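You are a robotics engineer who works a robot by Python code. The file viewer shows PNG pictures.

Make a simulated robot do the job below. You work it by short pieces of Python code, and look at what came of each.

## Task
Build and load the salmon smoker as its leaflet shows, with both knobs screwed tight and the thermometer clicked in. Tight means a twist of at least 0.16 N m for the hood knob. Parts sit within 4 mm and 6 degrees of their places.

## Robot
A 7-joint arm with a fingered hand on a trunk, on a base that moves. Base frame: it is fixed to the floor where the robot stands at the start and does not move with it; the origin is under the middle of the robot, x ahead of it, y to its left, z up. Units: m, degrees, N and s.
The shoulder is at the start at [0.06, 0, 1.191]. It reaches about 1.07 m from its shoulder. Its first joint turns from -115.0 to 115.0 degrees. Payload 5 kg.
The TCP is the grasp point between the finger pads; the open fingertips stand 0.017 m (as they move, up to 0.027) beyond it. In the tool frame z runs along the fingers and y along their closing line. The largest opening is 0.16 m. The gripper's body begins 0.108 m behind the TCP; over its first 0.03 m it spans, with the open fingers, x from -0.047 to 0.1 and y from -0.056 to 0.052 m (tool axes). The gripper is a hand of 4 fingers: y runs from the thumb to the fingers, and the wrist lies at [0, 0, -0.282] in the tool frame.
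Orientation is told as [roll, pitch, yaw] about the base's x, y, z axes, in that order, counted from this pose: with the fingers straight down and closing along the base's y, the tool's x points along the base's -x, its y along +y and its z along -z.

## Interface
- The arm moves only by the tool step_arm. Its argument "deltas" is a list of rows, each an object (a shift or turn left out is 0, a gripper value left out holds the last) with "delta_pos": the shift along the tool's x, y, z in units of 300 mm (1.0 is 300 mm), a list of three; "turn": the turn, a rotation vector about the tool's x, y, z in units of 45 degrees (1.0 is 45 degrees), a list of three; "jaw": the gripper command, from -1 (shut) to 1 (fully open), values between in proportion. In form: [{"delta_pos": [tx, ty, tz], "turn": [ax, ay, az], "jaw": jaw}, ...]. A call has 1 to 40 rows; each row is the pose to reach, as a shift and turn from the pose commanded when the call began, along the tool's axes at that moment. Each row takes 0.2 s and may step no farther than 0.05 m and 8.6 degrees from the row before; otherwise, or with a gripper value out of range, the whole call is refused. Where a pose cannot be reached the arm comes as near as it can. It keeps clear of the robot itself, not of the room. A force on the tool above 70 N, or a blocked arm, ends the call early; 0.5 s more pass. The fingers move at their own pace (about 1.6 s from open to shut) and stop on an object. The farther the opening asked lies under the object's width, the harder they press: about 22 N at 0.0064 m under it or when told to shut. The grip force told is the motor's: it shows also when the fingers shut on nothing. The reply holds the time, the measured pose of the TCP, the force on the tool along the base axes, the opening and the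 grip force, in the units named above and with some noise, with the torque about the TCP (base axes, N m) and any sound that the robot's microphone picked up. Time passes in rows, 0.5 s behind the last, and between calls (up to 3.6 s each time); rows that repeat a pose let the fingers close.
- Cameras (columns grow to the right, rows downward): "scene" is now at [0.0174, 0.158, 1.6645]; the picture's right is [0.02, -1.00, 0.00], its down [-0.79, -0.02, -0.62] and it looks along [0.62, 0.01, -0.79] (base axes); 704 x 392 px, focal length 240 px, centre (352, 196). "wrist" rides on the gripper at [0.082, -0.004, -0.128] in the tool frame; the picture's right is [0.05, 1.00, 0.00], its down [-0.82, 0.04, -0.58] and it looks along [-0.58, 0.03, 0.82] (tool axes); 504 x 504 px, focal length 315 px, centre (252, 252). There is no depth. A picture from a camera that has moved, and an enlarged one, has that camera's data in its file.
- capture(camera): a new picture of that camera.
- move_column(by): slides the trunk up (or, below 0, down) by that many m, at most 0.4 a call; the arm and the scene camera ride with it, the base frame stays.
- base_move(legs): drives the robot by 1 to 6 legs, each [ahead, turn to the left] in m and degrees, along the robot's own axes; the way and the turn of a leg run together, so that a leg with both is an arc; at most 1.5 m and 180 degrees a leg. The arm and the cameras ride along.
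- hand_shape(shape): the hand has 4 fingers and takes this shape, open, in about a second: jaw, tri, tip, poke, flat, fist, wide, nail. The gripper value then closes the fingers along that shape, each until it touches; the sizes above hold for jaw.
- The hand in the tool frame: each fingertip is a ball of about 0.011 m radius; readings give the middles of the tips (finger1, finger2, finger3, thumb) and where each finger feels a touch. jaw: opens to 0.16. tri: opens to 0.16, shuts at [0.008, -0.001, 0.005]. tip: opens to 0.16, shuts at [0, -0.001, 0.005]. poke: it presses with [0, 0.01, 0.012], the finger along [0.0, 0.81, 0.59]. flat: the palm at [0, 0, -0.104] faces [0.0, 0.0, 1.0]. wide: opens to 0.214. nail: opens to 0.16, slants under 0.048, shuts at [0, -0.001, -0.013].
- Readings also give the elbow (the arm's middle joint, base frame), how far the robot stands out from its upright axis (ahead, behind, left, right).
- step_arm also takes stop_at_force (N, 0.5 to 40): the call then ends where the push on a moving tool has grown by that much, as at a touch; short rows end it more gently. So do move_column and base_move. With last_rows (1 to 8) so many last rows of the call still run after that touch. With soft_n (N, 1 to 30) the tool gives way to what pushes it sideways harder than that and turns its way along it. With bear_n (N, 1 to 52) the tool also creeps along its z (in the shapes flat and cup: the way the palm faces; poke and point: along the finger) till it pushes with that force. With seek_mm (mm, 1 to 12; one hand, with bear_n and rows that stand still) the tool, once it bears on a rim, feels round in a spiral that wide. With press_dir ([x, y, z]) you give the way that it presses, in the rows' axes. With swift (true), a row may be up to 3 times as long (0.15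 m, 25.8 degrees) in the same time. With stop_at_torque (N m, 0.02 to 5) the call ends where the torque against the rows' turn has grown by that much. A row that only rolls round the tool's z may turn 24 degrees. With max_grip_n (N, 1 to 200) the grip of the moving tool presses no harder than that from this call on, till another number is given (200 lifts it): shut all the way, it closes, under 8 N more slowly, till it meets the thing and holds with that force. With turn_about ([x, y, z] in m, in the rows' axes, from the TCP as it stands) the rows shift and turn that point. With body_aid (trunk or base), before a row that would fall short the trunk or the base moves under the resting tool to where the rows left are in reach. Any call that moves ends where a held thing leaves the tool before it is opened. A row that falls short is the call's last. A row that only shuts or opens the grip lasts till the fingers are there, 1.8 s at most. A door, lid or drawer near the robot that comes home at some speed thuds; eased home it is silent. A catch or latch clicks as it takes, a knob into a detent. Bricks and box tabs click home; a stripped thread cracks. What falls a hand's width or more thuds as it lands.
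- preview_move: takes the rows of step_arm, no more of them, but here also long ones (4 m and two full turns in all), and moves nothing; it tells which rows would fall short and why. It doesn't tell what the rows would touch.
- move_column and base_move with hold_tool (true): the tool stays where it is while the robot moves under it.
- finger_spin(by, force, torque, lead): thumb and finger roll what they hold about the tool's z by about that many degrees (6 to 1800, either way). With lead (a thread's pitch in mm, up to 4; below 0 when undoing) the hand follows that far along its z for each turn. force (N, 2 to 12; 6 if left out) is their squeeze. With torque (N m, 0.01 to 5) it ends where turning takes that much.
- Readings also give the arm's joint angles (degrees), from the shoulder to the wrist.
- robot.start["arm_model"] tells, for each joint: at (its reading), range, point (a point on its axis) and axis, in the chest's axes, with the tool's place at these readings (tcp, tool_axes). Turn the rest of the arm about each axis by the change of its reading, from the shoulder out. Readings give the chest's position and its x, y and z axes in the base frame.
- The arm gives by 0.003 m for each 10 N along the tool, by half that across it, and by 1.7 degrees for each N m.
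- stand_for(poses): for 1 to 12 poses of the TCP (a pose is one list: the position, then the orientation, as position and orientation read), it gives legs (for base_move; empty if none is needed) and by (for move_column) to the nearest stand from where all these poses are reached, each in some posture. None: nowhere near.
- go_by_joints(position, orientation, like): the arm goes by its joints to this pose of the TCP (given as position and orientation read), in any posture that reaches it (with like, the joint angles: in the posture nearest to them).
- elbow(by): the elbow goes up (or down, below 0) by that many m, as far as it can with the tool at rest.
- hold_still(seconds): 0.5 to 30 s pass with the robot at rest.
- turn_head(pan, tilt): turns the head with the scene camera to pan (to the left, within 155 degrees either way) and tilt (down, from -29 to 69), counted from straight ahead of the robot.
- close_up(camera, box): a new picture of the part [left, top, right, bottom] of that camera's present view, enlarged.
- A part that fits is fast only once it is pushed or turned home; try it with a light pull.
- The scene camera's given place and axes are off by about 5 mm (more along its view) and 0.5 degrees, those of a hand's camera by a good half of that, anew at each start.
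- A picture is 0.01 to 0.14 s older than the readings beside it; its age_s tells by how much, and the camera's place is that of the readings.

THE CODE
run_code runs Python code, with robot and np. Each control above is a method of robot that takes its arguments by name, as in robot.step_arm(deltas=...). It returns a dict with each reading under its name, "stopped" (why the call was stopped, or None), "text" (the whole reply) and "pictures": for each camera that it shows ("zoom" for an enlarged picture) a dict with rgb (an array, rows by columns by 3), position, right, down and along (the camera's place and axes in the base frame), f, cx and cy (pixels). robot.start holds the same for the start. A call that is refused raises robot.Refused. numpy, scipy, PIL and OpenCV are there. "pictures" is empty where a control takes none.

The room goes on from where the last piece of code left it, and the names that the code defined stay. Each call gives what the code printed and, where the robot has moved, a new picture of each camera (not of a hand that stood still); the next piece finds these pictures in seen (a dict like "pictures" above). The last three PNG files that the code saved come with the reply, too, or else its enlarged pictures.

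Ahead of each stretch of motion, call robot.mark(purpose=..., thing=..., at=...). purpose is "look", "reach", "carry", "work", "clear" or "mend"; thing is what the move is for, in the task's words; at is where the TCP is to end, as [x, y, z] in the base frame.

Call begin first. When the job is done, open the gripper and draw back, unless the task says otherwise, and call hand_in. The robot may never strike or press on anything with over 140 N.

Request:
begin()

```text
The code runs in /workdir/runs/start0.
clock: 0.0
position: [0.4357, -0.328, 1.1635]
orientation: [0.0, 0.0, 0.0]
contact_force: [0.8, -0.8, -0.4]
ft_torque: [0.02, 0.0, -0.02]
grip_width: 0.1599
gripper_force: 0.1
shape: jaw
fingertips: [[0.0295, 0.0898, 0.0064], [-0.0007, 0.0904, 0.0067], [-0.0304, 0.0896, 0.0069], [0.0002, -0.0927, 0.0044]]
joint angles: [52.9, 12.5, 13.7, 100.5, -25.8, 79.7, -151.0]
elbow: [0.1394, -0.092, 1.5587]
trunk travel left (down, up): [-0.8, 0.19]
robot x, y, heading: [0.0008, 0.0022, 0.0]
stands out: [0.501, 0.302, 0.345, 0.435]
chest position: [0.0, 0.0, 1.1911]
chest axes: [[1.0, 0.0, 0.0], [0.0, 1.0, 0.0], [0.0, 0.0, 1.0]]
head pan, tilt: [1.1, 52.0]
at 0 s; pictures: scene, wrist
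```

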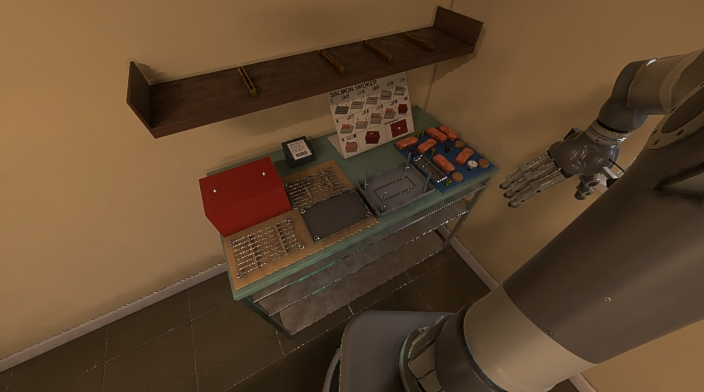

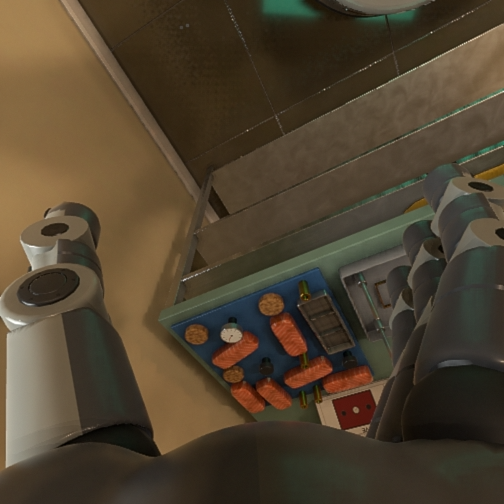

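```python
print(robot.start.keys())
print(robot.start['arm_model'])
for k,v in robot.start['pictures'].items():
    print(k,{a:b for a,b in v.items() if a!='rgb'})
from PIL import Image
r=robot.close_up(camera='scene',box=[320,65,430,165])
print(r['text'])
z=r['pictures']['zoom']; print({a:b for a,b in z.items() if a!='rgb'}, z['rgb'].shape)
Image.fromarray(z['rgb']).save('leaf.png')
r=robot.close_up(camera='scene',box=[385,110,505,200])
Image.fromarray(r['pictures']['zoom']['rgb']).save('b.png')
r=robot.close_up(camera='scene',box=[190,130,450,300])
Image.fromarray(r['pictures']['zoom']['rgb']).save('c.png')
```

```text
dict_keys(['stopped', 'text', 'clock', 'position', 'orientation', 'contact_force', 'ft_torque', 'grip_width', 'gripper_force', 'shape', 'fingertips', 'joint angles', 'elbow', 'trunk travel left (down, up)', 'robot x, y, heading', 'stands out', 'chest position', 'chest axes', 'head pan, tilt', 'pictures', 'arm_model'])
{'at': [52.92, 12.5, 13.66, 100.49, -25.83, 79.68, -151.0], 'range': [[-112.0, 112.0], [-18.0, 155.0], [-147.0, 147.0], [2.0, 147.0], [-164.0, 164.0], [-164.0, 164.0], [-172.0, 172.0]], 'point': [[0.06, 0.0, -0.0999], [0.06, 0.0, 0.0001], [0.0751, -0.02, 0.1134], [0.1405, -0.091, 0.3695], [0.2421, -0.1742, 0.3576], [0.4356, -0.3273, 0.2548], [0.4356, -0.3273, 0.1848]], 'axis': [[0.0, 0.0, -1.0], [0.7978, 0.6029, 0.0], [0.1304, -0.1726, 0.9763], [0.6362, 0.7698, 0.0511], [0.7239, -0.5728, -0.3845], [0.7574, 0.4198, -0.5002], [0.0, 0.0, -1.0]], 'slides': [False, False, False, False, False, False, False], 'tcp': [0.4356, -0.3273, -0.027], 'tool_axes': [[-1.0, 0.0001, 0.0], [0.0001, 1.0, 0.0], [0.0, 0.0, -1.0]]}
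scene {'position': array([0.0174, 0.158 , 1.6645]), 'right': array([ 0.0192, -0.9998,  0.    ]), 'down': array([-0.7878, -0.0151, -0.6158]), 'along': array([ 0.6157,  0.0118, -0.7879]), 'f': 240.5, 'cx': 352.0, 'cy': 196.0, 'age_s': 0.041}
wrist {'position': array([ 0.354 , -0.332 ,  1.2923]), 'right': array([-0.0525,  0.9987, -0.0014]), 'down': array([0.8159, 0.0437, 0.5765]), 'along': array([ 0.5757,  0.0292, -0.8171]), 'f': 314.8, 'cx': 252.0, 'cy': 252.0, 'age_s': 0.045}
3.92 times; it has an f, cx and cy of its own
{'position': array([0.0174, 0.158 , 1.6645]), 'right': array([ 0.0192, -0.9998,  0.    ]), 'down': array([-0.7878, -0.0151, -0.6158]), 'along': array([ 0.6157,  0.0118, -0.7879]), 'f': 942.7, 'cx': 261.8, 'cy': 513.5, 'age_s': 0.041} (392, 704, 3)
at 0 s; pictures: leaf.png, b.png, c.png
```

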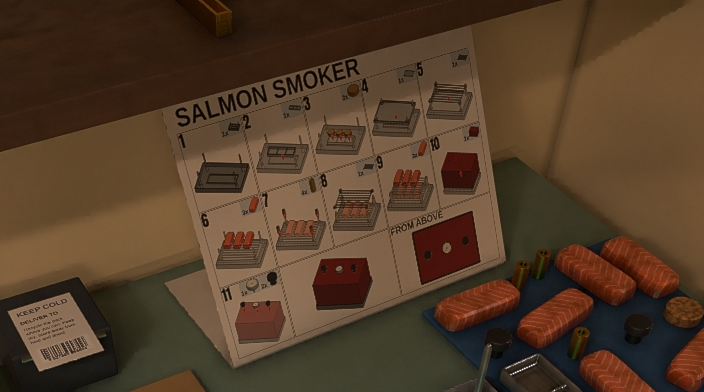

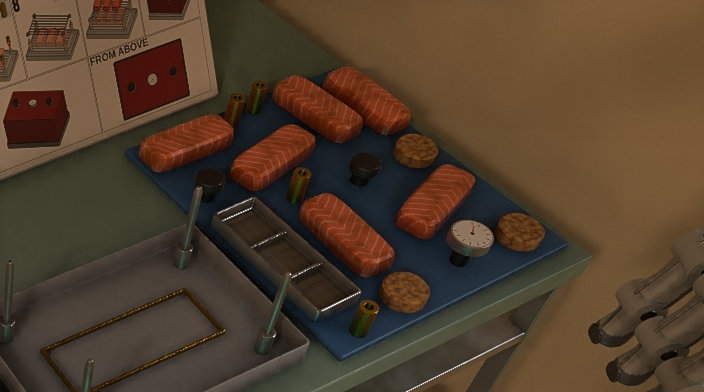

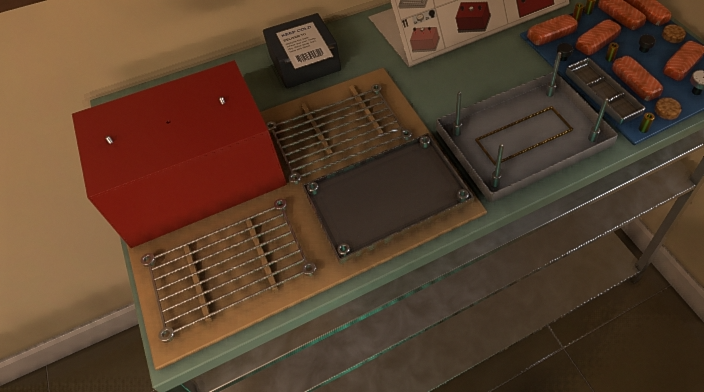

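```python
import cv2
def zoom(cam,box,name=None,scale=1):
    r=robot.close_up(camera=cam,box=box)
    z=r['pictures']['zoom']
    if name:
        im=z['rgb']
        if scale!=1: im=cv2.resize(im,None,fx=scale,fy=scale,interpolation=cv2.INTER_CUBIC)
        Image.fromarray(im).save(name)
    return z
z=zoom('scene',[325,80,375,120],'l1.png',2)
z=zoom('scene',[365,72,415,112],'l2.png',2)
z=zoom('scene',[335,110,415,160],'l3.png',2)
```

```text
at 0 s; pictures: l1.png, l2.png, l3.png
```

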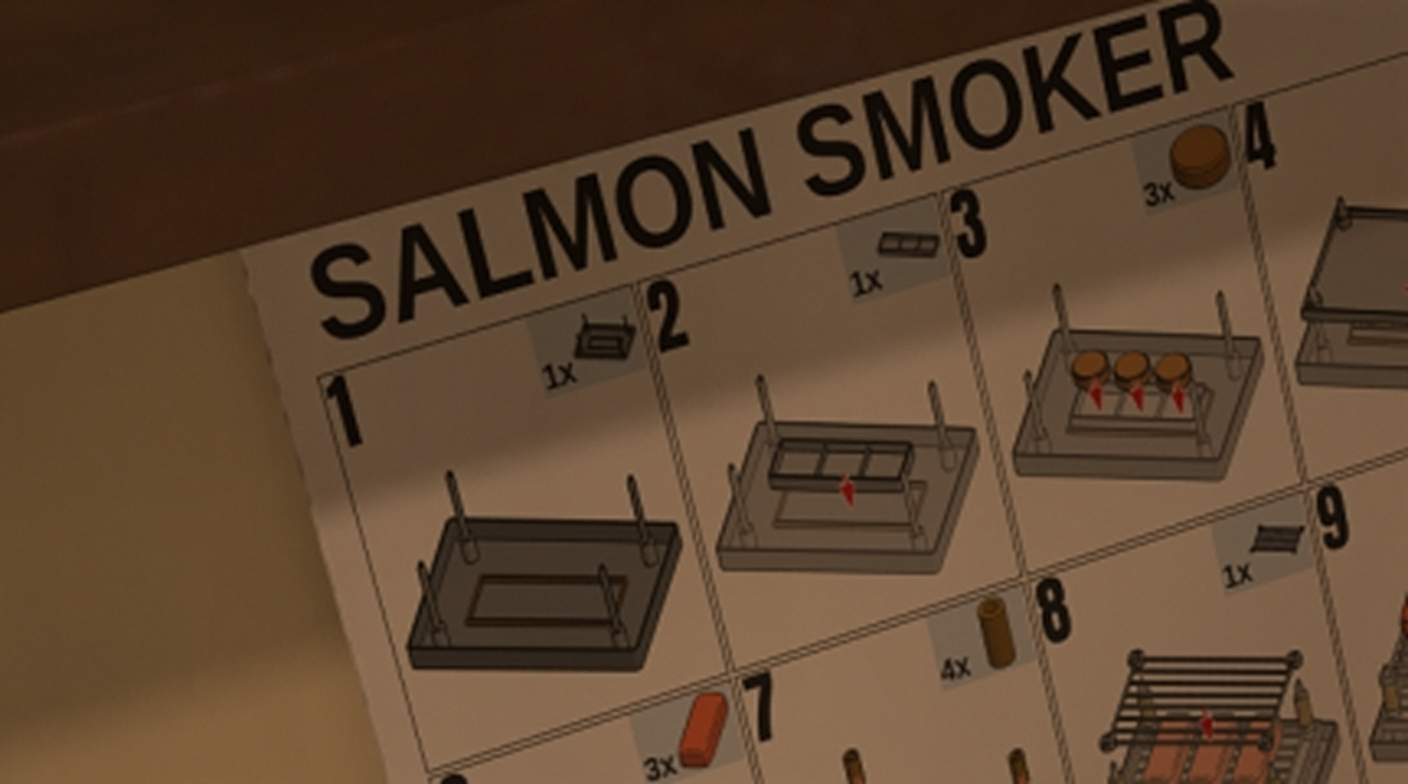

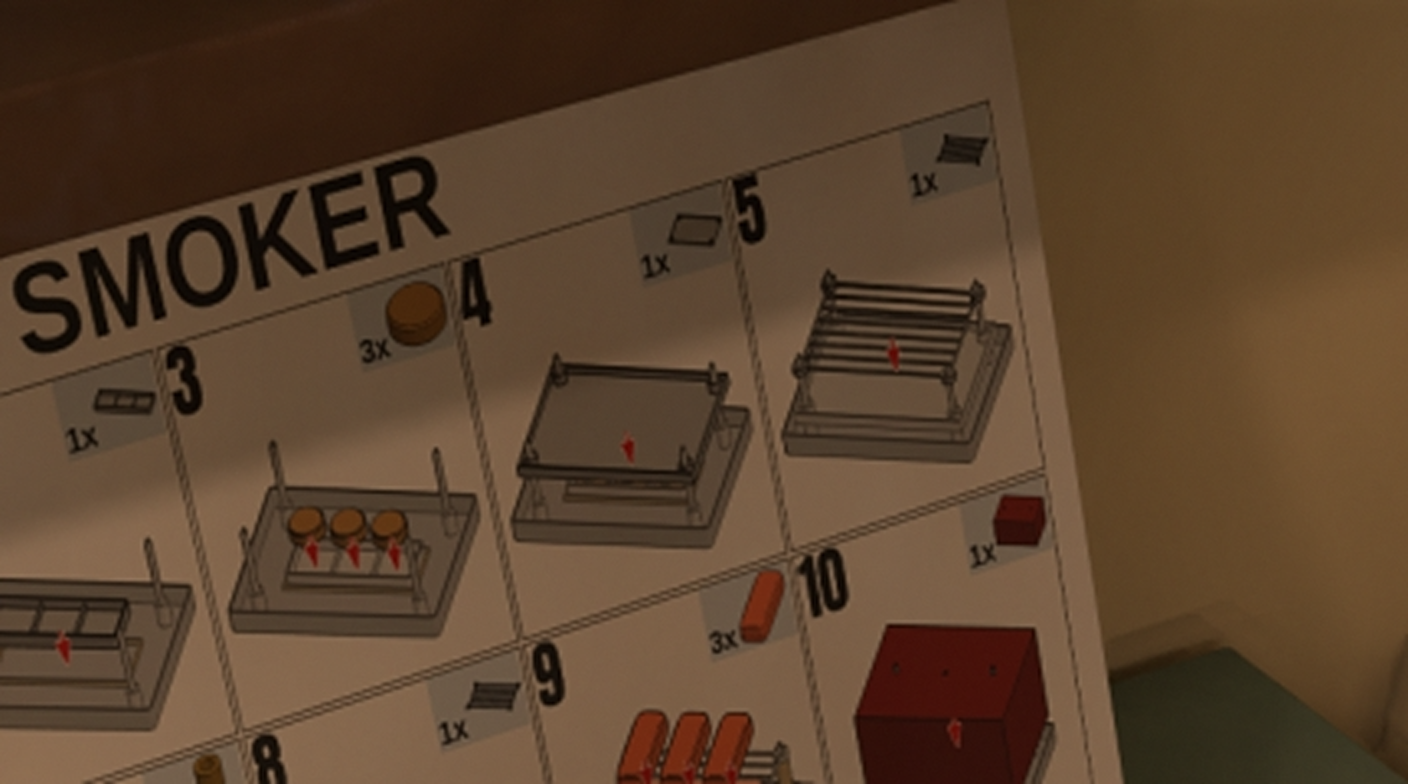

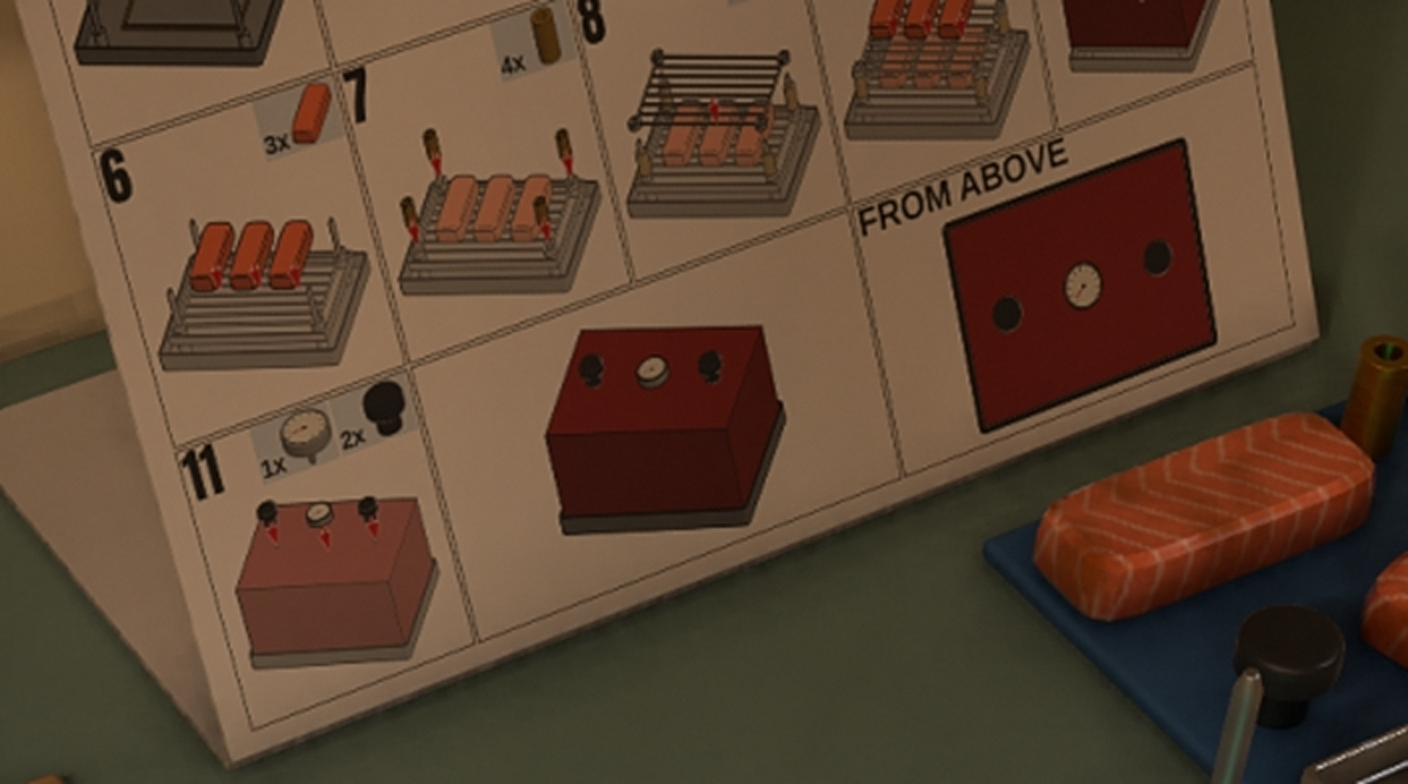

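```python
import pickle
def ray(p,u,v):
    d=p['along']+p['right']*(u-p['cx'])/p['f']+p['down']*(v-p['cy'])/p['f']
    return np.array(p['position']),d/np.linalg.norm(d)
def onz(p,u,v,z):
    o,d=ray(p,u,v); return o+d*(z-o[2])/d[2]
def proj(p,X):
    X=np.asarray(X,float); d=X-p['position']
    w=d@p['along']
    return np.stack([p['cx']+p['f']*(d@p['right'])/w, p['cy']+p['f']*(d@p['down'])/w],-1)
def tri(*obs):
    A=np.zeros((3,3));b=np.zeros(3);rs=[]
    for p,u,v in obs:
        o,d=ray(p,u,v);M=np.eye(3)-np.outer(d,d);A+=M;b+=M@o;rs.append((o,M))
    X=np.linalg.solve(A,b)
    return X,[round(float(np.linalg.norm(M@(X-o))),4) for o,M in rs]
def mosaic(cam,box,S=6):
    W,H=(704,392) if cam=='scene' else (504,504)
    f0=robot.start['pictures'][cam]['f']; cx0=W/2; cy0=H/2
    l,t,r_,b=box
    tw,th=int(W/S),int(H/S)
    out=np.zeros((int((b-t)*S),int((r_-l)*S),3),np.float32);wt=np.zeros(out.shape[:2],np.float32)
    P=None
    nx=max(1,int(np.ceil((r_-l-4)/(tw-4))));ny=max(1,int(np.ceil((b-t-4)/(th-4))))
    for y in (np.linspace(t,b-th,ny) if ny>1 else [(t+b-th)/2]):
        for x in (np.linspace(l,r_-tw,nx) if nx>1 else [(l+r_-tw)/2]):
            x_=int(np.clip(round(x),0,W-tw));y_=int(np.clip(round(y),0,H-th))
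            z=robot.close_up(camera=cam,box=[x_,y_,x_+tw,y_+th])['pictures']['zoom']
            if P is None:
                P={k:z[k] for k in ('position','right','down','along')}
                P.update(f=f0*S,cx=(cx0-l)*S,cy=(cy0-t)*S)
            k=P['f']/z['f']
            M=np.array([[k,0,P['cx']-k*z['cx']+0.5*k-0.5],[0,k,P['cy']-k*z['cy']+0.5*k-0.5]])
            im=cv2.warpAffine(z['rgb'].astype(np.float32),M,out.shape[1::-1],flags=cv2.INTER_LINEAR)
            m=cv2.warpAffine(np.ones(z['rgb'].shape[:2],np.float32),M,out.shape[1::-1],flags=cv2.INTER_LINEAR)
            out+=im;wt+=m
    P['rgb']=np.clip(out/np.maximum(wt,1e-3)[...,None],0,255).astype(np.uint8)
    return P
def save(P,name,box=None,scale=1,gain=1.0,grid=0):
    im=P['rgb'] if isinstance(P,dict) else P
    l=t=0
    if box is not None:
        l,t,r_,b=[int(v) for v in box]; l=max(l,0);t=max(t,0); im=im[t:b,l:r_]
    if gain!=1: im=np.clip(255*(im/255.)**(1/gain),0,255).astype(np.uint8)
    if scale!=1: im=cv2.resize(im,None,fx=scale,fy=scale,interpolation=cv2.INTER_CUBIC)
    im=np.ascontiguousarray(im)
    if grid:
        for x in range(int(np.ceil(l/grid))*grid,l+int(im.shape[1]/scale),grid):
            X=int((x-l)*scale); cv2.line(im,(X,0),(X,8),(255,255,0),1); cv2.putText(im,str(x),(X+2,20),0,0.4,(255,255,0),1)
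        for y in range(int(np.ceil(t/grid))*grid,t+int(im.shape[0]/scale),grid):
            Y=int((y-t)*scale); cv2.line(im,(0,Y),(8,Y),(255,255,0),1); cv2.putText(im,str(y),(10,Y+4),0,0.4,(255,255,0),1)
    Image.fromarray(im).save(name)
import time
t0=time.time()
S0=mosaic('scene',[180,60,510,310]); print(time.time()-t0)
W0=mosaic('wrist',[150,250,410,440],S=5)
save(S0,'s0.png',box=[1000,300,1980,1000],gain=1.5)
save(W0,'w0.png',gain=1.5)
save(S0,'s1.png',box=[80,520,1280,1480],gain=1.5)
```

```text
8.776063442230225
at 0 s; pictures: s0.png, w0.png, s1.png
```

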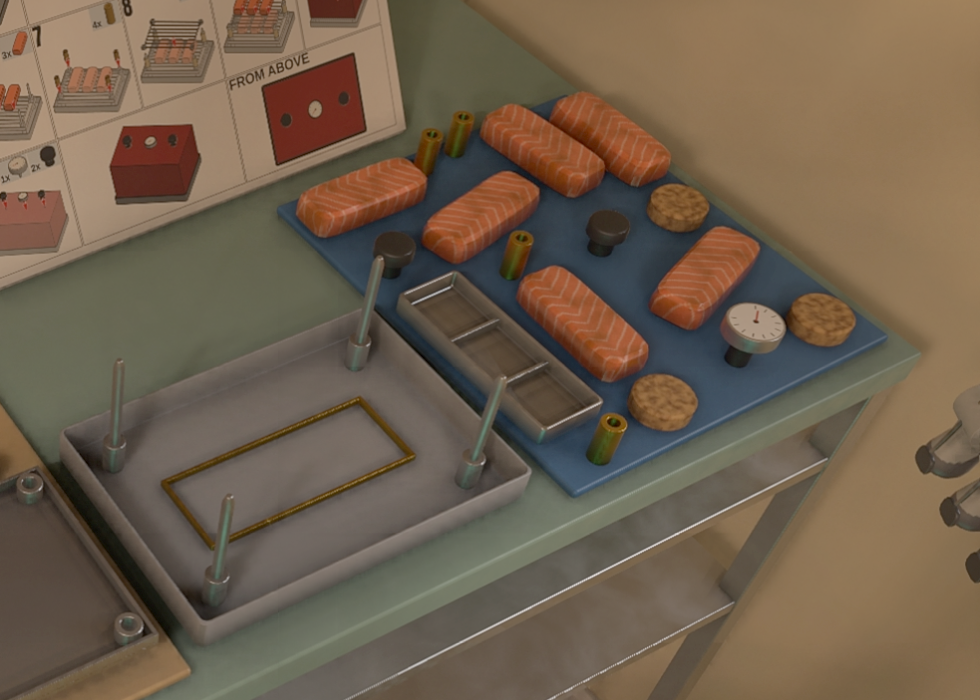

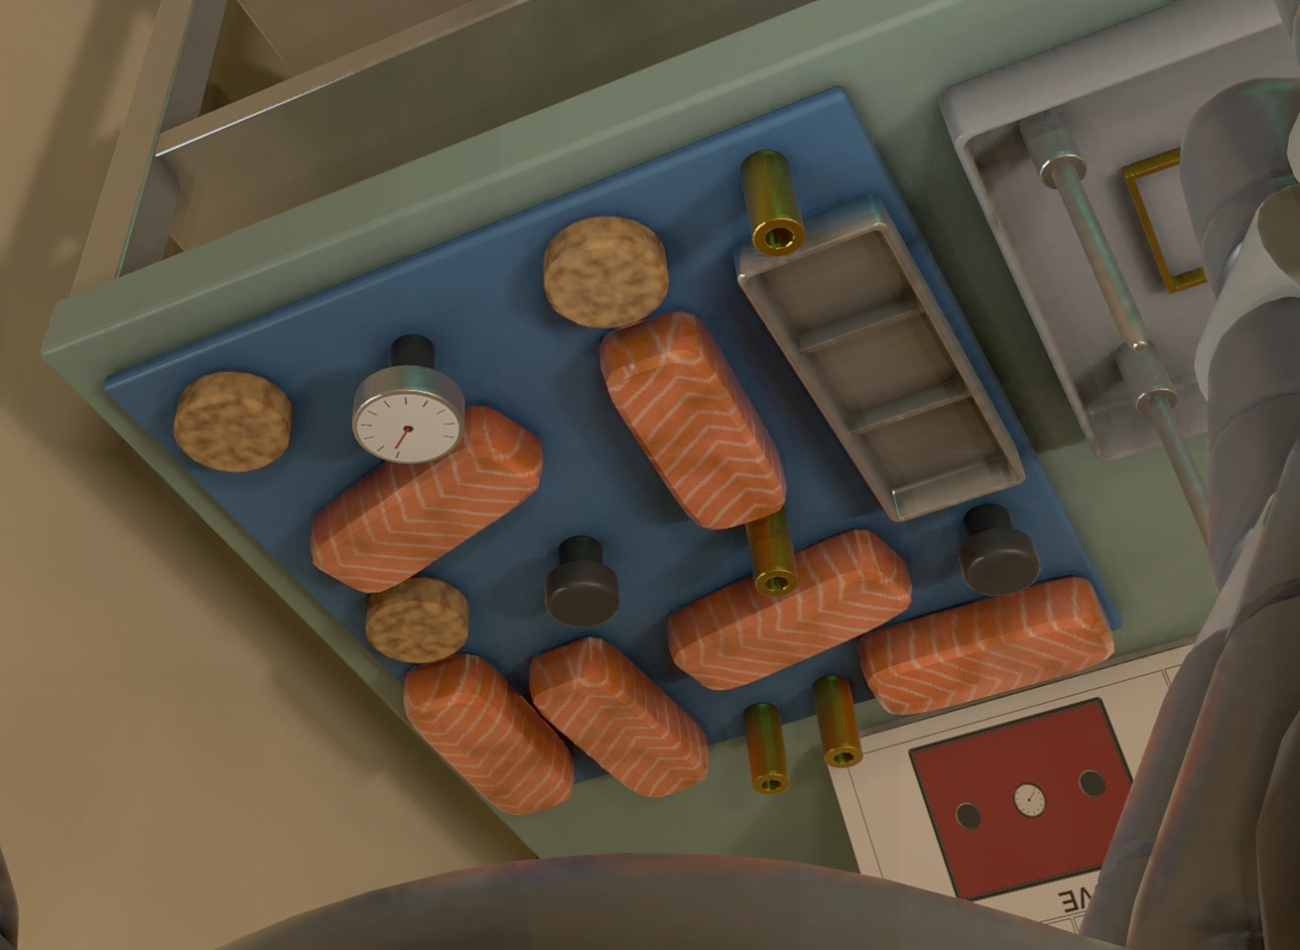

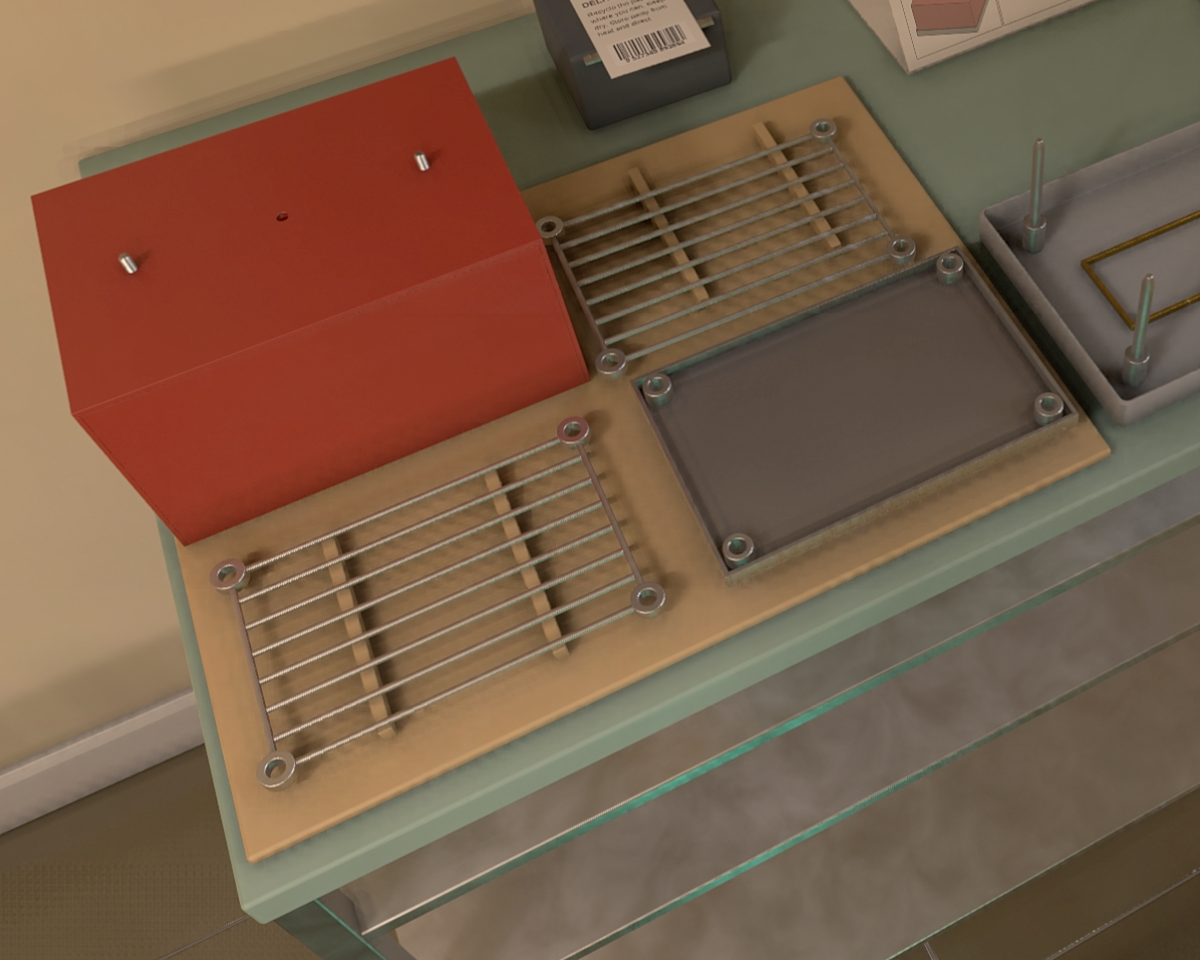

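```python
np.set_printoptions(precision=4,suppress=True,linewidth=160)
pairs={'sp1':((613,422),(778,236)),'sp2':((521,237),(776,582)),'sp3':((431,134),(843,756)),'sp4':((463,117),(770,783)),
'dial':((756,321),(408,429)),'matFR':((886,337),(105,381)),'matFL':((576,492),(842,88)),'postFR':((503,378),(1141,346)),'tabFR':((920,353),(42,353)),
'knob1':((608,223),(583,600)),'knob2':((394,245),(1001,570)),'puck1':((664,396),(606,285)),'puck2':((822,314),(234,432)),'puck3':((679,203),(417,630)),
'frameFR':((413,456),(1127,173)),'frameBR':((359,399),(1172,289)),'trayFL':((541,432),(881,222)),'trayFR':((602,400),(739,277)),'trayBL':((398,296),(1025,480)),'trayBR':((456,271),(899,521))}
for k,(a,b) in pairs.items():
    X,e=tri((S0,a[0]+1000,a[1]+300),(W0,*b)); print(k,X,e)
```

```text
sp1 [ 0.6913 -0.2296  0.9239] [0.0042, 0.0042]
sp2 [ 0.8778 -0.202   0.9225] [0.0008, 0.0008]
sp3 [ 1.0067 -0.1528  0.9191] [0.0002, 0.0002]
sp4 [ 1.0273 -0.1821  0.9209] [0.0003, 0.0003]
dial [ 0.7717 -0.3442  0.9412] [0.0023, 0.0023]
matFR [ 0.782  -0.4511  0.9167] [0.0021, 0.0021]
matFL [ 0.6601 -0.2084  0.8859] [0.0045, 0.0045]
postFR [ 0.6756 -0.1367  0.9812] [0.0033, 0.0033]
tabFR [ 0.7678 -0.4711  0.9164] [0.0031, 0.0031]
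knob1 [ 0.8998 -0.2748  0.9185] [0.0005, 0.0005]
knob2 [ 0.8851 -0.1086  0.9076] [0.0016, 0.0016]
puck1 [ 0.7307 -0.2798  0.9088] [0.0043, 0.0043]
puck2 [ 0.7964 -0.4057  0.9251] [0.0021, 0.0021]
puck3 [ 0.9314 -0.3399  0.9132] [0.0006, 0.0006]
frameFR [ 0.6965 -0.102   0.8793] [0.0046, 0.0046]
frameBR [ 0.7507 -0.0701  0.8796] [0.0043, 0.0043]
trayFL [ 0.7043 -0.1896  0.8995] [0.0053, 0.0053]
trayFR [ 0.7266 -0.2352  0.9074] [0.0038, 0.0038]
trayBL [ 0.8393 -0.1075  0.8982] [0.0028, 0.0028]
trayBR [ 0.8603 -0.1537  0.9043] [0.002, 0.002]
at 0 s; pictures: none, as the robot has not moved
```

```python
Sf=mosaic('scene',[0,0,704,392],S=2)
Wf=mosaic('wrist',[0,0,504,504],S=3)
save(Sf,'sf.png',gain=1.6,grid=100)
save(Wf,'wf.png',gain=1.6,grid=100)
```

```text
at 0 s; pictures: sf.png, wf.png
```

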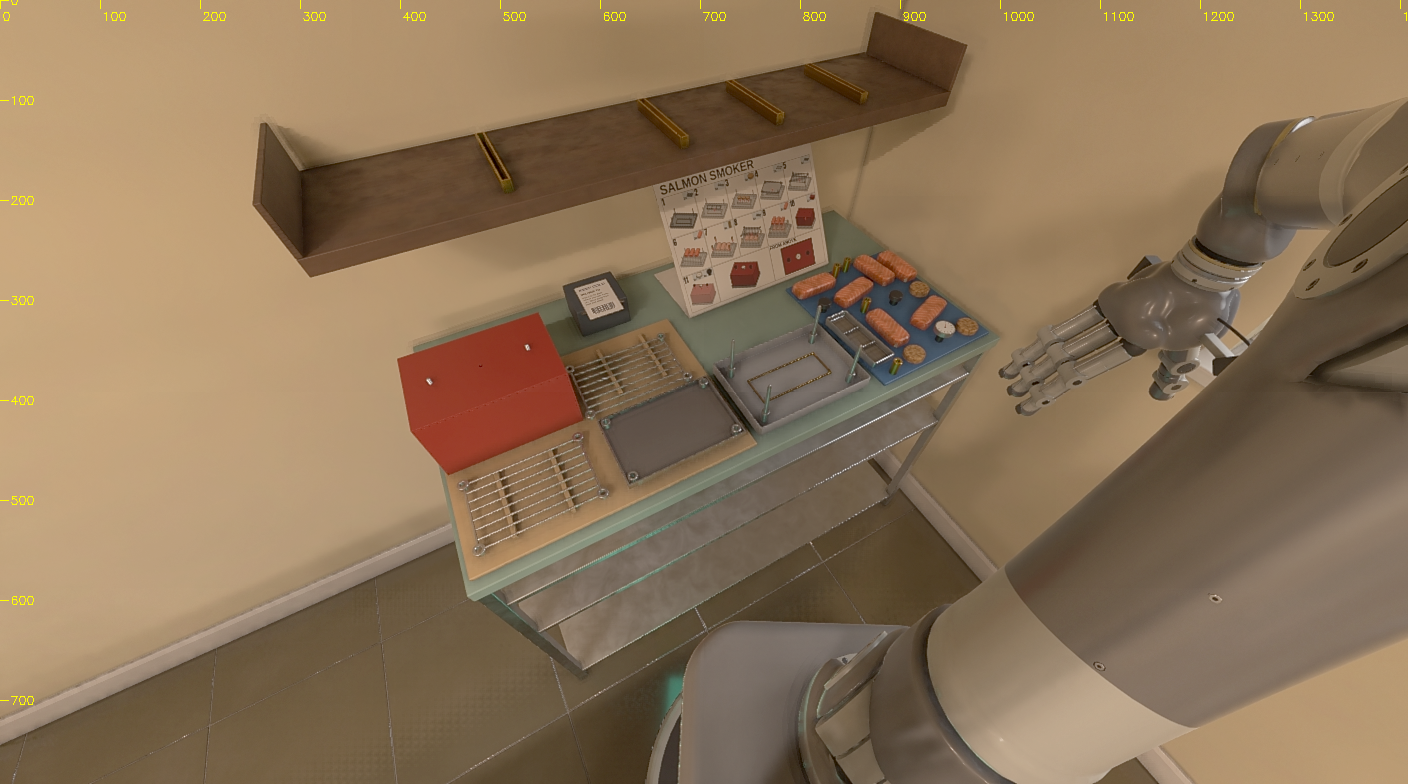

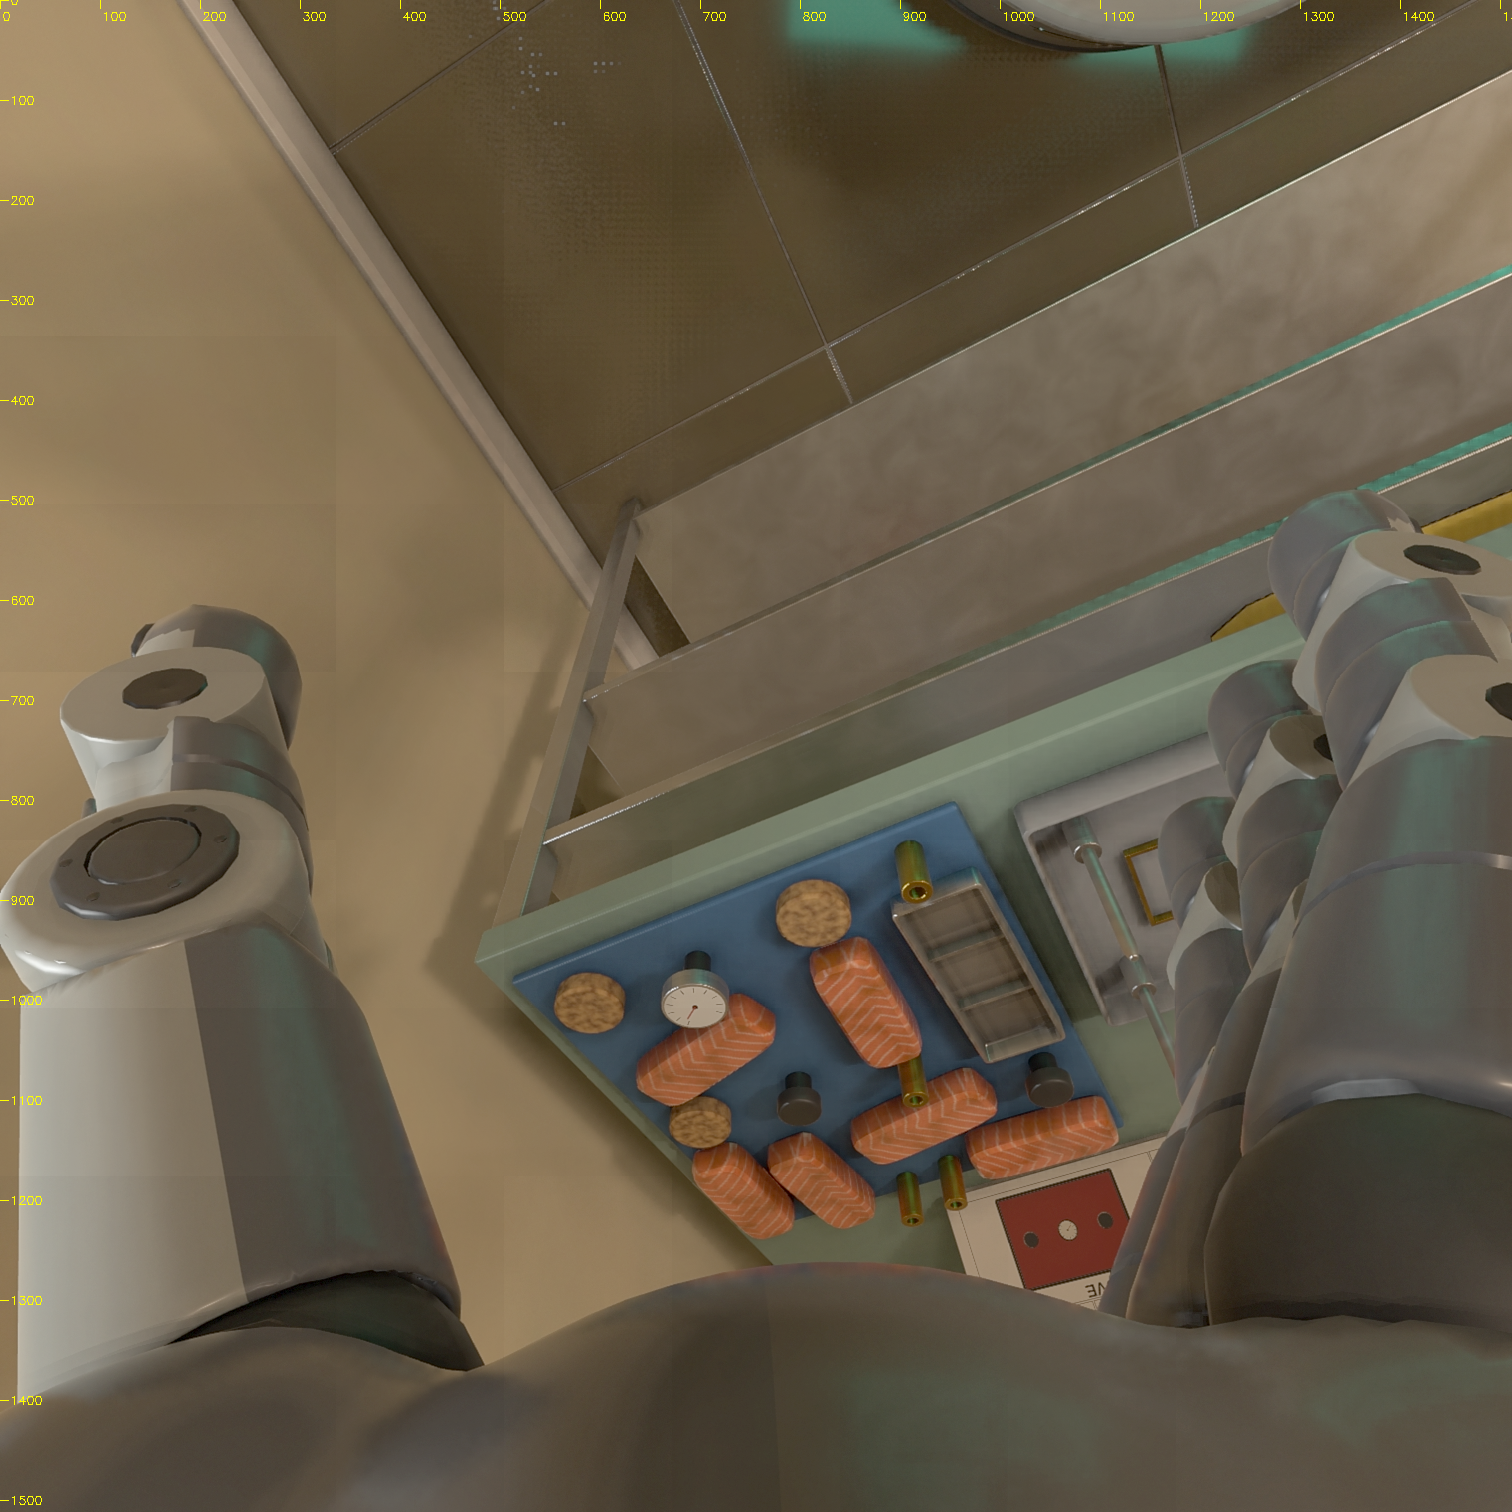

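```python
zt=0.872
for n,(u,v) in {'tabFL':(468,594),'tabFR':(1000,336),'tabBR':(836,211),'tabBL':(414,345)}.items():
    print(n,onz(Sf,u,v,zt))
for n,(u,v) in {'floorL1':(0,745),'floorL2':(450,541),'floorR1':(880,474),'floorR2':(1165,783),'legFL':(585,680),'legFR':(888,505),'base1':(735,622),'base2':(910,625)}.items():
    print(n,onz(Sf,u,v,0))
# s1 offsets
def s1(u,v,z): return onz(S0,u+80,v+520,z)
def s0(u,v,z): return onz(S0,u+1000,v+300,z)
print('hood bottom',s1(186,546,zt+.004),s1(588,380,zt+.004))
for z in (0.98,1.0,1.02):
    c=[s1(74,414,z),s1(543,239,z),s1(456,57,z),s1(32,197,z)]
    print(z,np.array(c),np.linalg.norm(c[0]-c[1]),np.linalg.norm(c[1]-c[2]))
c=[s1(276,768,zt+.02),s1(648,597,zt+.02),s1(573,430,zt+.02),s1(229,573,zt+.02)];print(np.array(c),np.linalg.norm(c[0]-c[1]),np.linalg.norm(c[1]-c[2]))
c=[s1(738,546,zt+.02),s1(1049,404,zt+.02),s1(950,264,zt+.02),s1(657,385,zt+.02)];print(np.array(c),np.linalg.norm(c[0]-c[1]),np.linalg.norm(c[1]-c[2]))
c=[s0(230,496,zt+.1),s0(503,378,zt+.1),s0(379,258,zt+.1),s0(120,361,zt+.1)];print(np.array(c),np.linalg.norm(c[0]-c[1]),np.linalg.norm(c[1]-c[2]))
```

```text
tabFL [0.226  0.5336 0.872 ]
tabFR [ 0.8133 -0.5078  0.872 ]
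tabBR [ 1.3246 -0.208   0.872 ]
tabBL [0.7591 0.8289 0.872 ]
floorL1 [ 0.0301  2.1235 -0.    ]
floorL2 [0.6323 1.0681 0.    ]
floorR1 [ 0.9279 -0.5068  0.    ]
floorR2 [ 0.0093 -1.0805  0.    ]
legFL [0.2178 0.5179 0.    ]
legFR [ 0.7991 -0.5099  0.    ]
base1 [0.3868 0.0659 0.    ]
base2 [ 0.3887 -0.4913  0.    ]
hood bottom [0.4308 0.6339 0.876 ] [0.5582 0.4099 0.876 ]
0.98 [[0.458  0.6634 0.98  ]
 [0.5924 0.4231 0.98  ]
 [0.7555 0.5152 0.98  ]
 [0.621  0.7549 0.98  ]] 0.27523942930228995 0.18730447590754623
1.0 [[0.4451 0.6486 1.    ]
 [0.5756 0.4154 1.    ]
 [0.7339 0.5048 1.    ]
 [0.6033 0.7375 1.    ]] 0.2671973714702289 0.1818317373857772
1.02 [[0.4323 0.6338 1.02  ]
 [0.5588 0.4077 1.02  ]
 [0.7123 0.4944 1.02  ]
 [0.5857 0.7201 1.02  ]] 0.2591553136381679 0.17635899886400808
[[0.2899 0.5291 0.892 ]
 [0.3945 0.3429 0.892 ]
 [0.5087 0.4075 0.892 ]
 [0.4052 0.5927 0.892 ]] 0.21357778655608628 0.131276030493493
[[0.4288 0.294  0.892 ]
 [0.5343 0.1056 0.892 ]
 [0.6491 0.1715 0.892 ]
 [0.5442 0.3593 0.892 ]] 0.21588803556581596 0.13237748132338445
[[ 0.5765  0.0468  0.972 ]
 [ 0.6798 -0.1394  0.972 ]
 [ 0.7951 -0.0728  0.972 ]
 [ 0.6905  0.1124  0.972 ]] 0.21290927410598517 0.13314319852412124
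at 0 s; pictures: none, as the robot has not moved
```

```python
for z in (0.03,0.15,0.25):
    P=np.array([onz(Wf,u,v,z) for u,v in [(950,2),(1010,38),(1100,52),(1200,40),(1295,2)]]+[onz(Sf,u,v,z) for u,v in [(682,712),(660,740),(647,780)]])
    print(z,np.c_[P[:,:2],np.linalg.norm(P[:,:2],axis=1)])
th=np.radians(29.4)
RT=np.array([[np.cos(th),-np.sin(th),0],[np.sin(th),np.cos(th),0],[0,0,1]])
def toT(X): return np.asarray(X)@RT
def onplane(p,u,v,n,c):
    o,d=ray(p,u,v); return o+d*(c-o@n)/(d@n)
# shelf back corners on wall X'=1.09
for uv in [(302,170),(263,121),(866,55),(875,12)]:
    print(uv,toT(onplane(Sf,*uv,RT[:,0],1.09)))
zs=toT(onplane(Sf,302,170,RT[:,0],1.09))[2]
for uv in [(304,257),(948,90)]: print(toT(onz(Sf,*uv,zs)))
xf=toT(onz(Sf,304,257,zs))[0]
for uv in [(311,277),(947,105),(253,203),(967,44)]: print(toT(onplane(Sf,*uv,RT[:,0],xf)))
print('leaflet',toT(onz(Sf,690,318,zt)),toT(onz(Sf,828,264,zt)))
for n,uv in {'salmonFar':(610,130),'salm2':(541,143),'sp4':(463,117),'salmL':(362,188)}.items(): print(n,toT(s0(*uv,zt+.03)))
```

```text
0.03 [[ 0.2685 -0.1349  0.3005]
 [ 0.295  -0.066   0.3023]
 [ 0.3017  0.0327  0.3035]
 [ 0.286   0.1364  0.3169]
 [ 0.2496  0.2253  0.3363]
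 [ 0.1412  0.2228  0.2638]
 [ 0.0757  0.2804  0.2904]
 [-0.0107  0.3083  0.3084]]
0.15 [[ 0.2767 -0.1537  0.3165]
 [ 0.3006 -0.0913  0.3141]
 [ 0.3067 -0.002   0.3067]
 [ 0.2925  0.0918  0.3066]
 [ 0.2596  0.1723  0.3116]
 [ 0.1321  0.218   0.255 ]
 [ 0.0714  0.2714  0.2806]
 [-0.0086  0.2972  0.2974]]
0.25 [[ 0.2834 -0.1693  0.3301]
 [ 0.3053 -0.1124  0.3253]
 [ 0.3109 -0.0308  0.3124]
 [ 0.2979  0.0547  0.3029]
 [ 0.2678  0.1282  0.2969]
 [ 0.1245  0.2141  0.2477]
 [ 0.0678  0.2639  0.2725]
 [-0.0069  0.288   0.2881]]
(302, 170) [1.09   0.3442 1.2654]
(263, 121) [1.09   0.3514 1.343 ]
(866, 55) [ 1.09   -0.8471  1.2552]
(875, 12) [ 1.09   -0.8448  1.3384]
[0.8267 0.3467 1.2654]
[ 0.826  -0.8388  1.2654]
[0.8267 0.3557 1.2352]
[ 0.8267 -0.8538  1.2339]
[0.8267 0.3545 1.3463]
[ 0.8267 -0.8468  1.3443]
leaflet [ 0.8504 -0.2411  0.872 ] [ 0.8605 -0.6562  0.872 ]
salmonFar [ 0.7509 -0.7819  0.902 ]
salm2 [ 0.765  -0.7188  0.902 ]
sp4 [ 0.8241 -0.6835  0.902 ]
salmL [ 0.7888 -0.5514  0.902 ]
at 0 s; pictures: none, as the robot has not moved
```

```python
from scipy.spatial.transform import Rotation as Rot, Slerp
from scipy.optimize import least_squares
AM=robot.start['arm_model']
q0=np.array(AM['at']);AP=np.array(AM['point']);AX=np.array(AM['axis']);AX/=np.linalg.norm(AX,axis=1)[:,None];RNG=np.array(AM['range'])
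R0=np.diag([-1.,1,-1])
def Rori(o): return Rot.from_euler('xyz',o,degrees=True).as_matrix()@R0
def oriR(R): return Rot.from_matrix(R@R0.T).as_euler('xyz',degrees=True)
def fk(q):
    R=np.eye(3);t=np.zeros(3);pts=[]
    for i in range(7):
        pts.append(R@AP[i]+t)
        Ri=Rot.from_rotvec(AX[i]*np.radians(q[i]-q0[i])).as_matrix()
        t=R@(AP[i]-Ri@AP[i])+t;R=R@Ri
    return R@np.array(AM['tcp'])+t,R@R0,np.array(pts)
print(fk(np.zeros(7)))
for q in ([0,45,0,90,0,45,0],[0,45,0,90,0,45,90],[30,45,0,90,0,45,0]):
    p,R,pts=fk(q);print(q,p,oriR(R))
def Rz(a): return Rot.from_euler('z',a,degrees=True).as_matrix()
def poseT(x,y,z,yaw,tilt=0):
    R=RT@Rz(yaw)@R0@Rot.from_euler('y',tilt,degrees=True).as_matrix()
    return list(RT@np.array([x,y,z]))+list(oriR(R))
poses=[poseT(0.751,-0.782,0.89,0,-20),poseT(0.775,0.21,0.99,-90),poseT(0.59,-0.348,0.9,-90),poseT(0.578,0.21,0.89,-90),poseT(.66,-.77,.89,-90)]
print(Rori(poses[0][3:]))
print(robot.stand_for(poses=poses)['text'])
```

```text
(array([0.0599, 0.    , 1.0618]), array([[-0.    , -1.    , -0.0001],
       [ 1.    , -0.    , -0.    ],
       [ 0.    , -0.0001,  1.    ]]), array([[ 0.06  ,  0.    , -0.0999],
       [ 0.06  ,  0.    ,  0.0001],
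       [ 0.0599, -0.    ,  0.1161],
       [ 0.0994,  0.    ,  0.387 ],
       [ 0.0599,  0.    ,  0.5127],
       [ 0.0599,  0.    ,  0.78  ],
       [ 0.0599,  0.    ,  0.85  ]]))
[0, 45, 0, 90, 0, 45, 0] [ 0.7009  0.0358 -0.2817] [   3.8968    9.2352 -110.1372]
[0, 45, 0, 90, 0, 45, 90] [ 0.7009  0.0358 -0.2817] [ -9.2562   3.8462 159.2365]
[30, 45, 0, 90, 0, 45, 0] [ 0.6329 -0.2895 -0.2817] [   3.8968    9.2352 -140.1372]
[[-0.8187 -0.4909  0.298 ]
 [-0.4613  0.8712  0.1679]
 [-0.342   0.     -0.9397]]
legs: [[0.0, -18.4], [0.2372, 0.0], [0.0, 18.4]]
by: 0.0
at 0 s; pictures: scene, wrist
```

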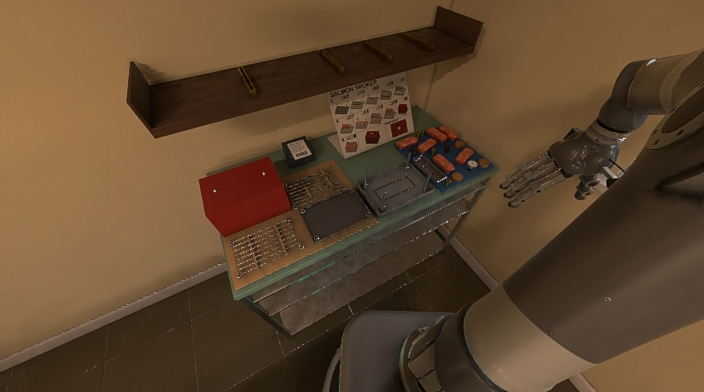

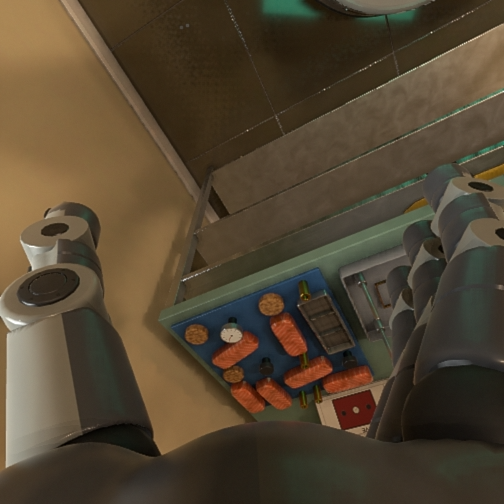

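```python
tgt=RT@np.array([0.108,-0.23,0]);ang=np.degrees(np.arctan2(tgt[1],tgt[0]));ch=np.linalg.norm(tgt)
arc=52;L=ch*np.radians(arc/2)/np.sin(np.radians(arc/2))
legs=[[0,ang-arc/2],[L,arc],[0,29.4-(ang+arc/2)]];print(legs)
endp=tgt+RT@np.array([0.435,-0.33,1.1635])
robot.mark(purpose='reach',thing='chip tray',at=[float(v) for v in endp])
r=robot.base_move(legs=[[float(a),float(b)] for a,b in legs]);print(r['text'])
```

```text
[[0, np.float64(-61.44688286152562)], [np.float64(0.26302920266098195), 52], [0, np.float64(38.84688286152562)]]
clock: 7.6
position: [0.74, -0.2273, 1.1641]
orientation: [0.0, 0.1, 28.4]
contact_force: [0.1, 0.2, -0.4]
ft_torque: [0.02, -0.01, 0.01]
grip_width: 0.1599
gripper_force: 0.0
shape: jaw
fingertips: [[0.0299, 0.0895, 0.0059], [-0.0002, 0.0904, 0.0064], [-0.0297, 0.0899, 0.0064], [0.0002, -0.0927, 0.0044]]
joint angles: [52.9, 12.6, 13.6, 100.4, -25.8, 79.7, -151.0]
elbow: [0.3656, -0.1573, 1.5589]
trunk travel left (down, up): [-0.8, 0.19]
robot x, y, heading: [0.2007, -0.1433, 28.4]
stands out: [0.501, 0.302, 0.345, 0.436]
chest position: [0.202, -0.1465, 1.1906]
chest axes: [[0.8795, 0.4759, 0.0001], [-0.4759, 0.8795, 0.0001], [-0.0001, -0.0001, 1.0]]
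head pan, tilt: [1.1, 52.0]
at 8 s; pictures: scene, wrist
```

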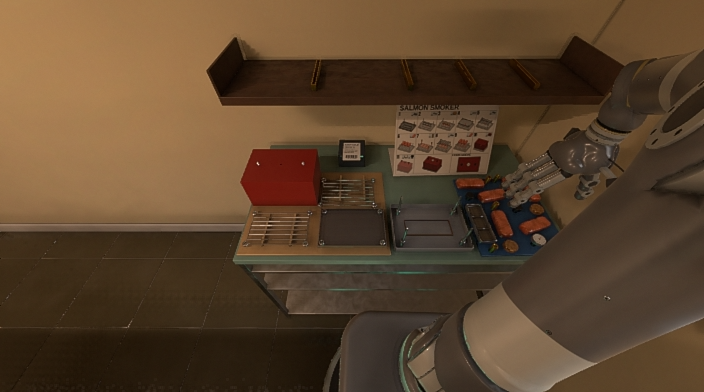

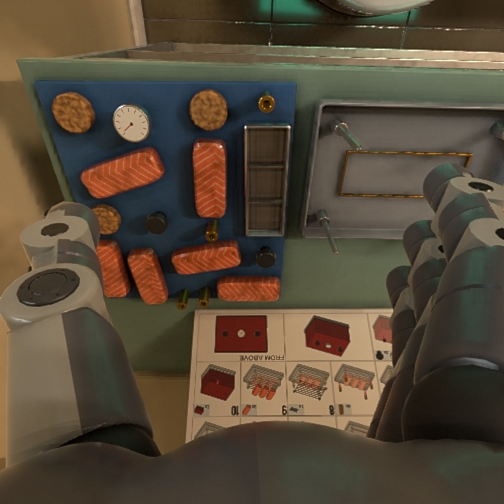

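```python
R1=r
S1=mosaic('scene',[200,25,640,320])
W1=mosaic('wrist',[0,40,504,430],S=5)
pickle.dump(dict(S0=S0,W0=W0,Sf=Sf,Wf=Wf,S1=S1,W1=W1),open('m.pkl','wb'))
save(S1,'a.png',box=[150,680,1250,1480],gain=1.5)
save(S1,'b.png',box=[1100,780,2200,1480],gain=1.5)
save(W1,'c.png',box=[50,50,1550,1400],gain=1.5)
print({k:v for k,v in S1.items() if k!='rgb'});print({k:v for k,v in W1.items() if k!='rgb'})
```

```text
{'position': array([0.1409, 0.0009, 1.6645]), 'right': array([ 0.4927, -0.8702, -0.0001]), 'down': array([-0.6856, -0.3881, -0.6159]), 'along': array([ 0.5359,  0.3035, -0.7878]), 'f': 1443.0, 'cx': 912.0, 'cy': 1026.0}
{'position': array([ 0.6701, -0.2695,  1.2917]), 'right': array([-0.5206,  0.8537, -0.0012]), 'down': array([0.6967, 0.4257, 0.5774]), 'along': array([ 0.4935,  0.2998, -0.8165]), 'f': 1574.0, 'cx': 1260.0, 'cy': 1060.0}
at 8 s; pictures: a.png, b.png, c.png
```

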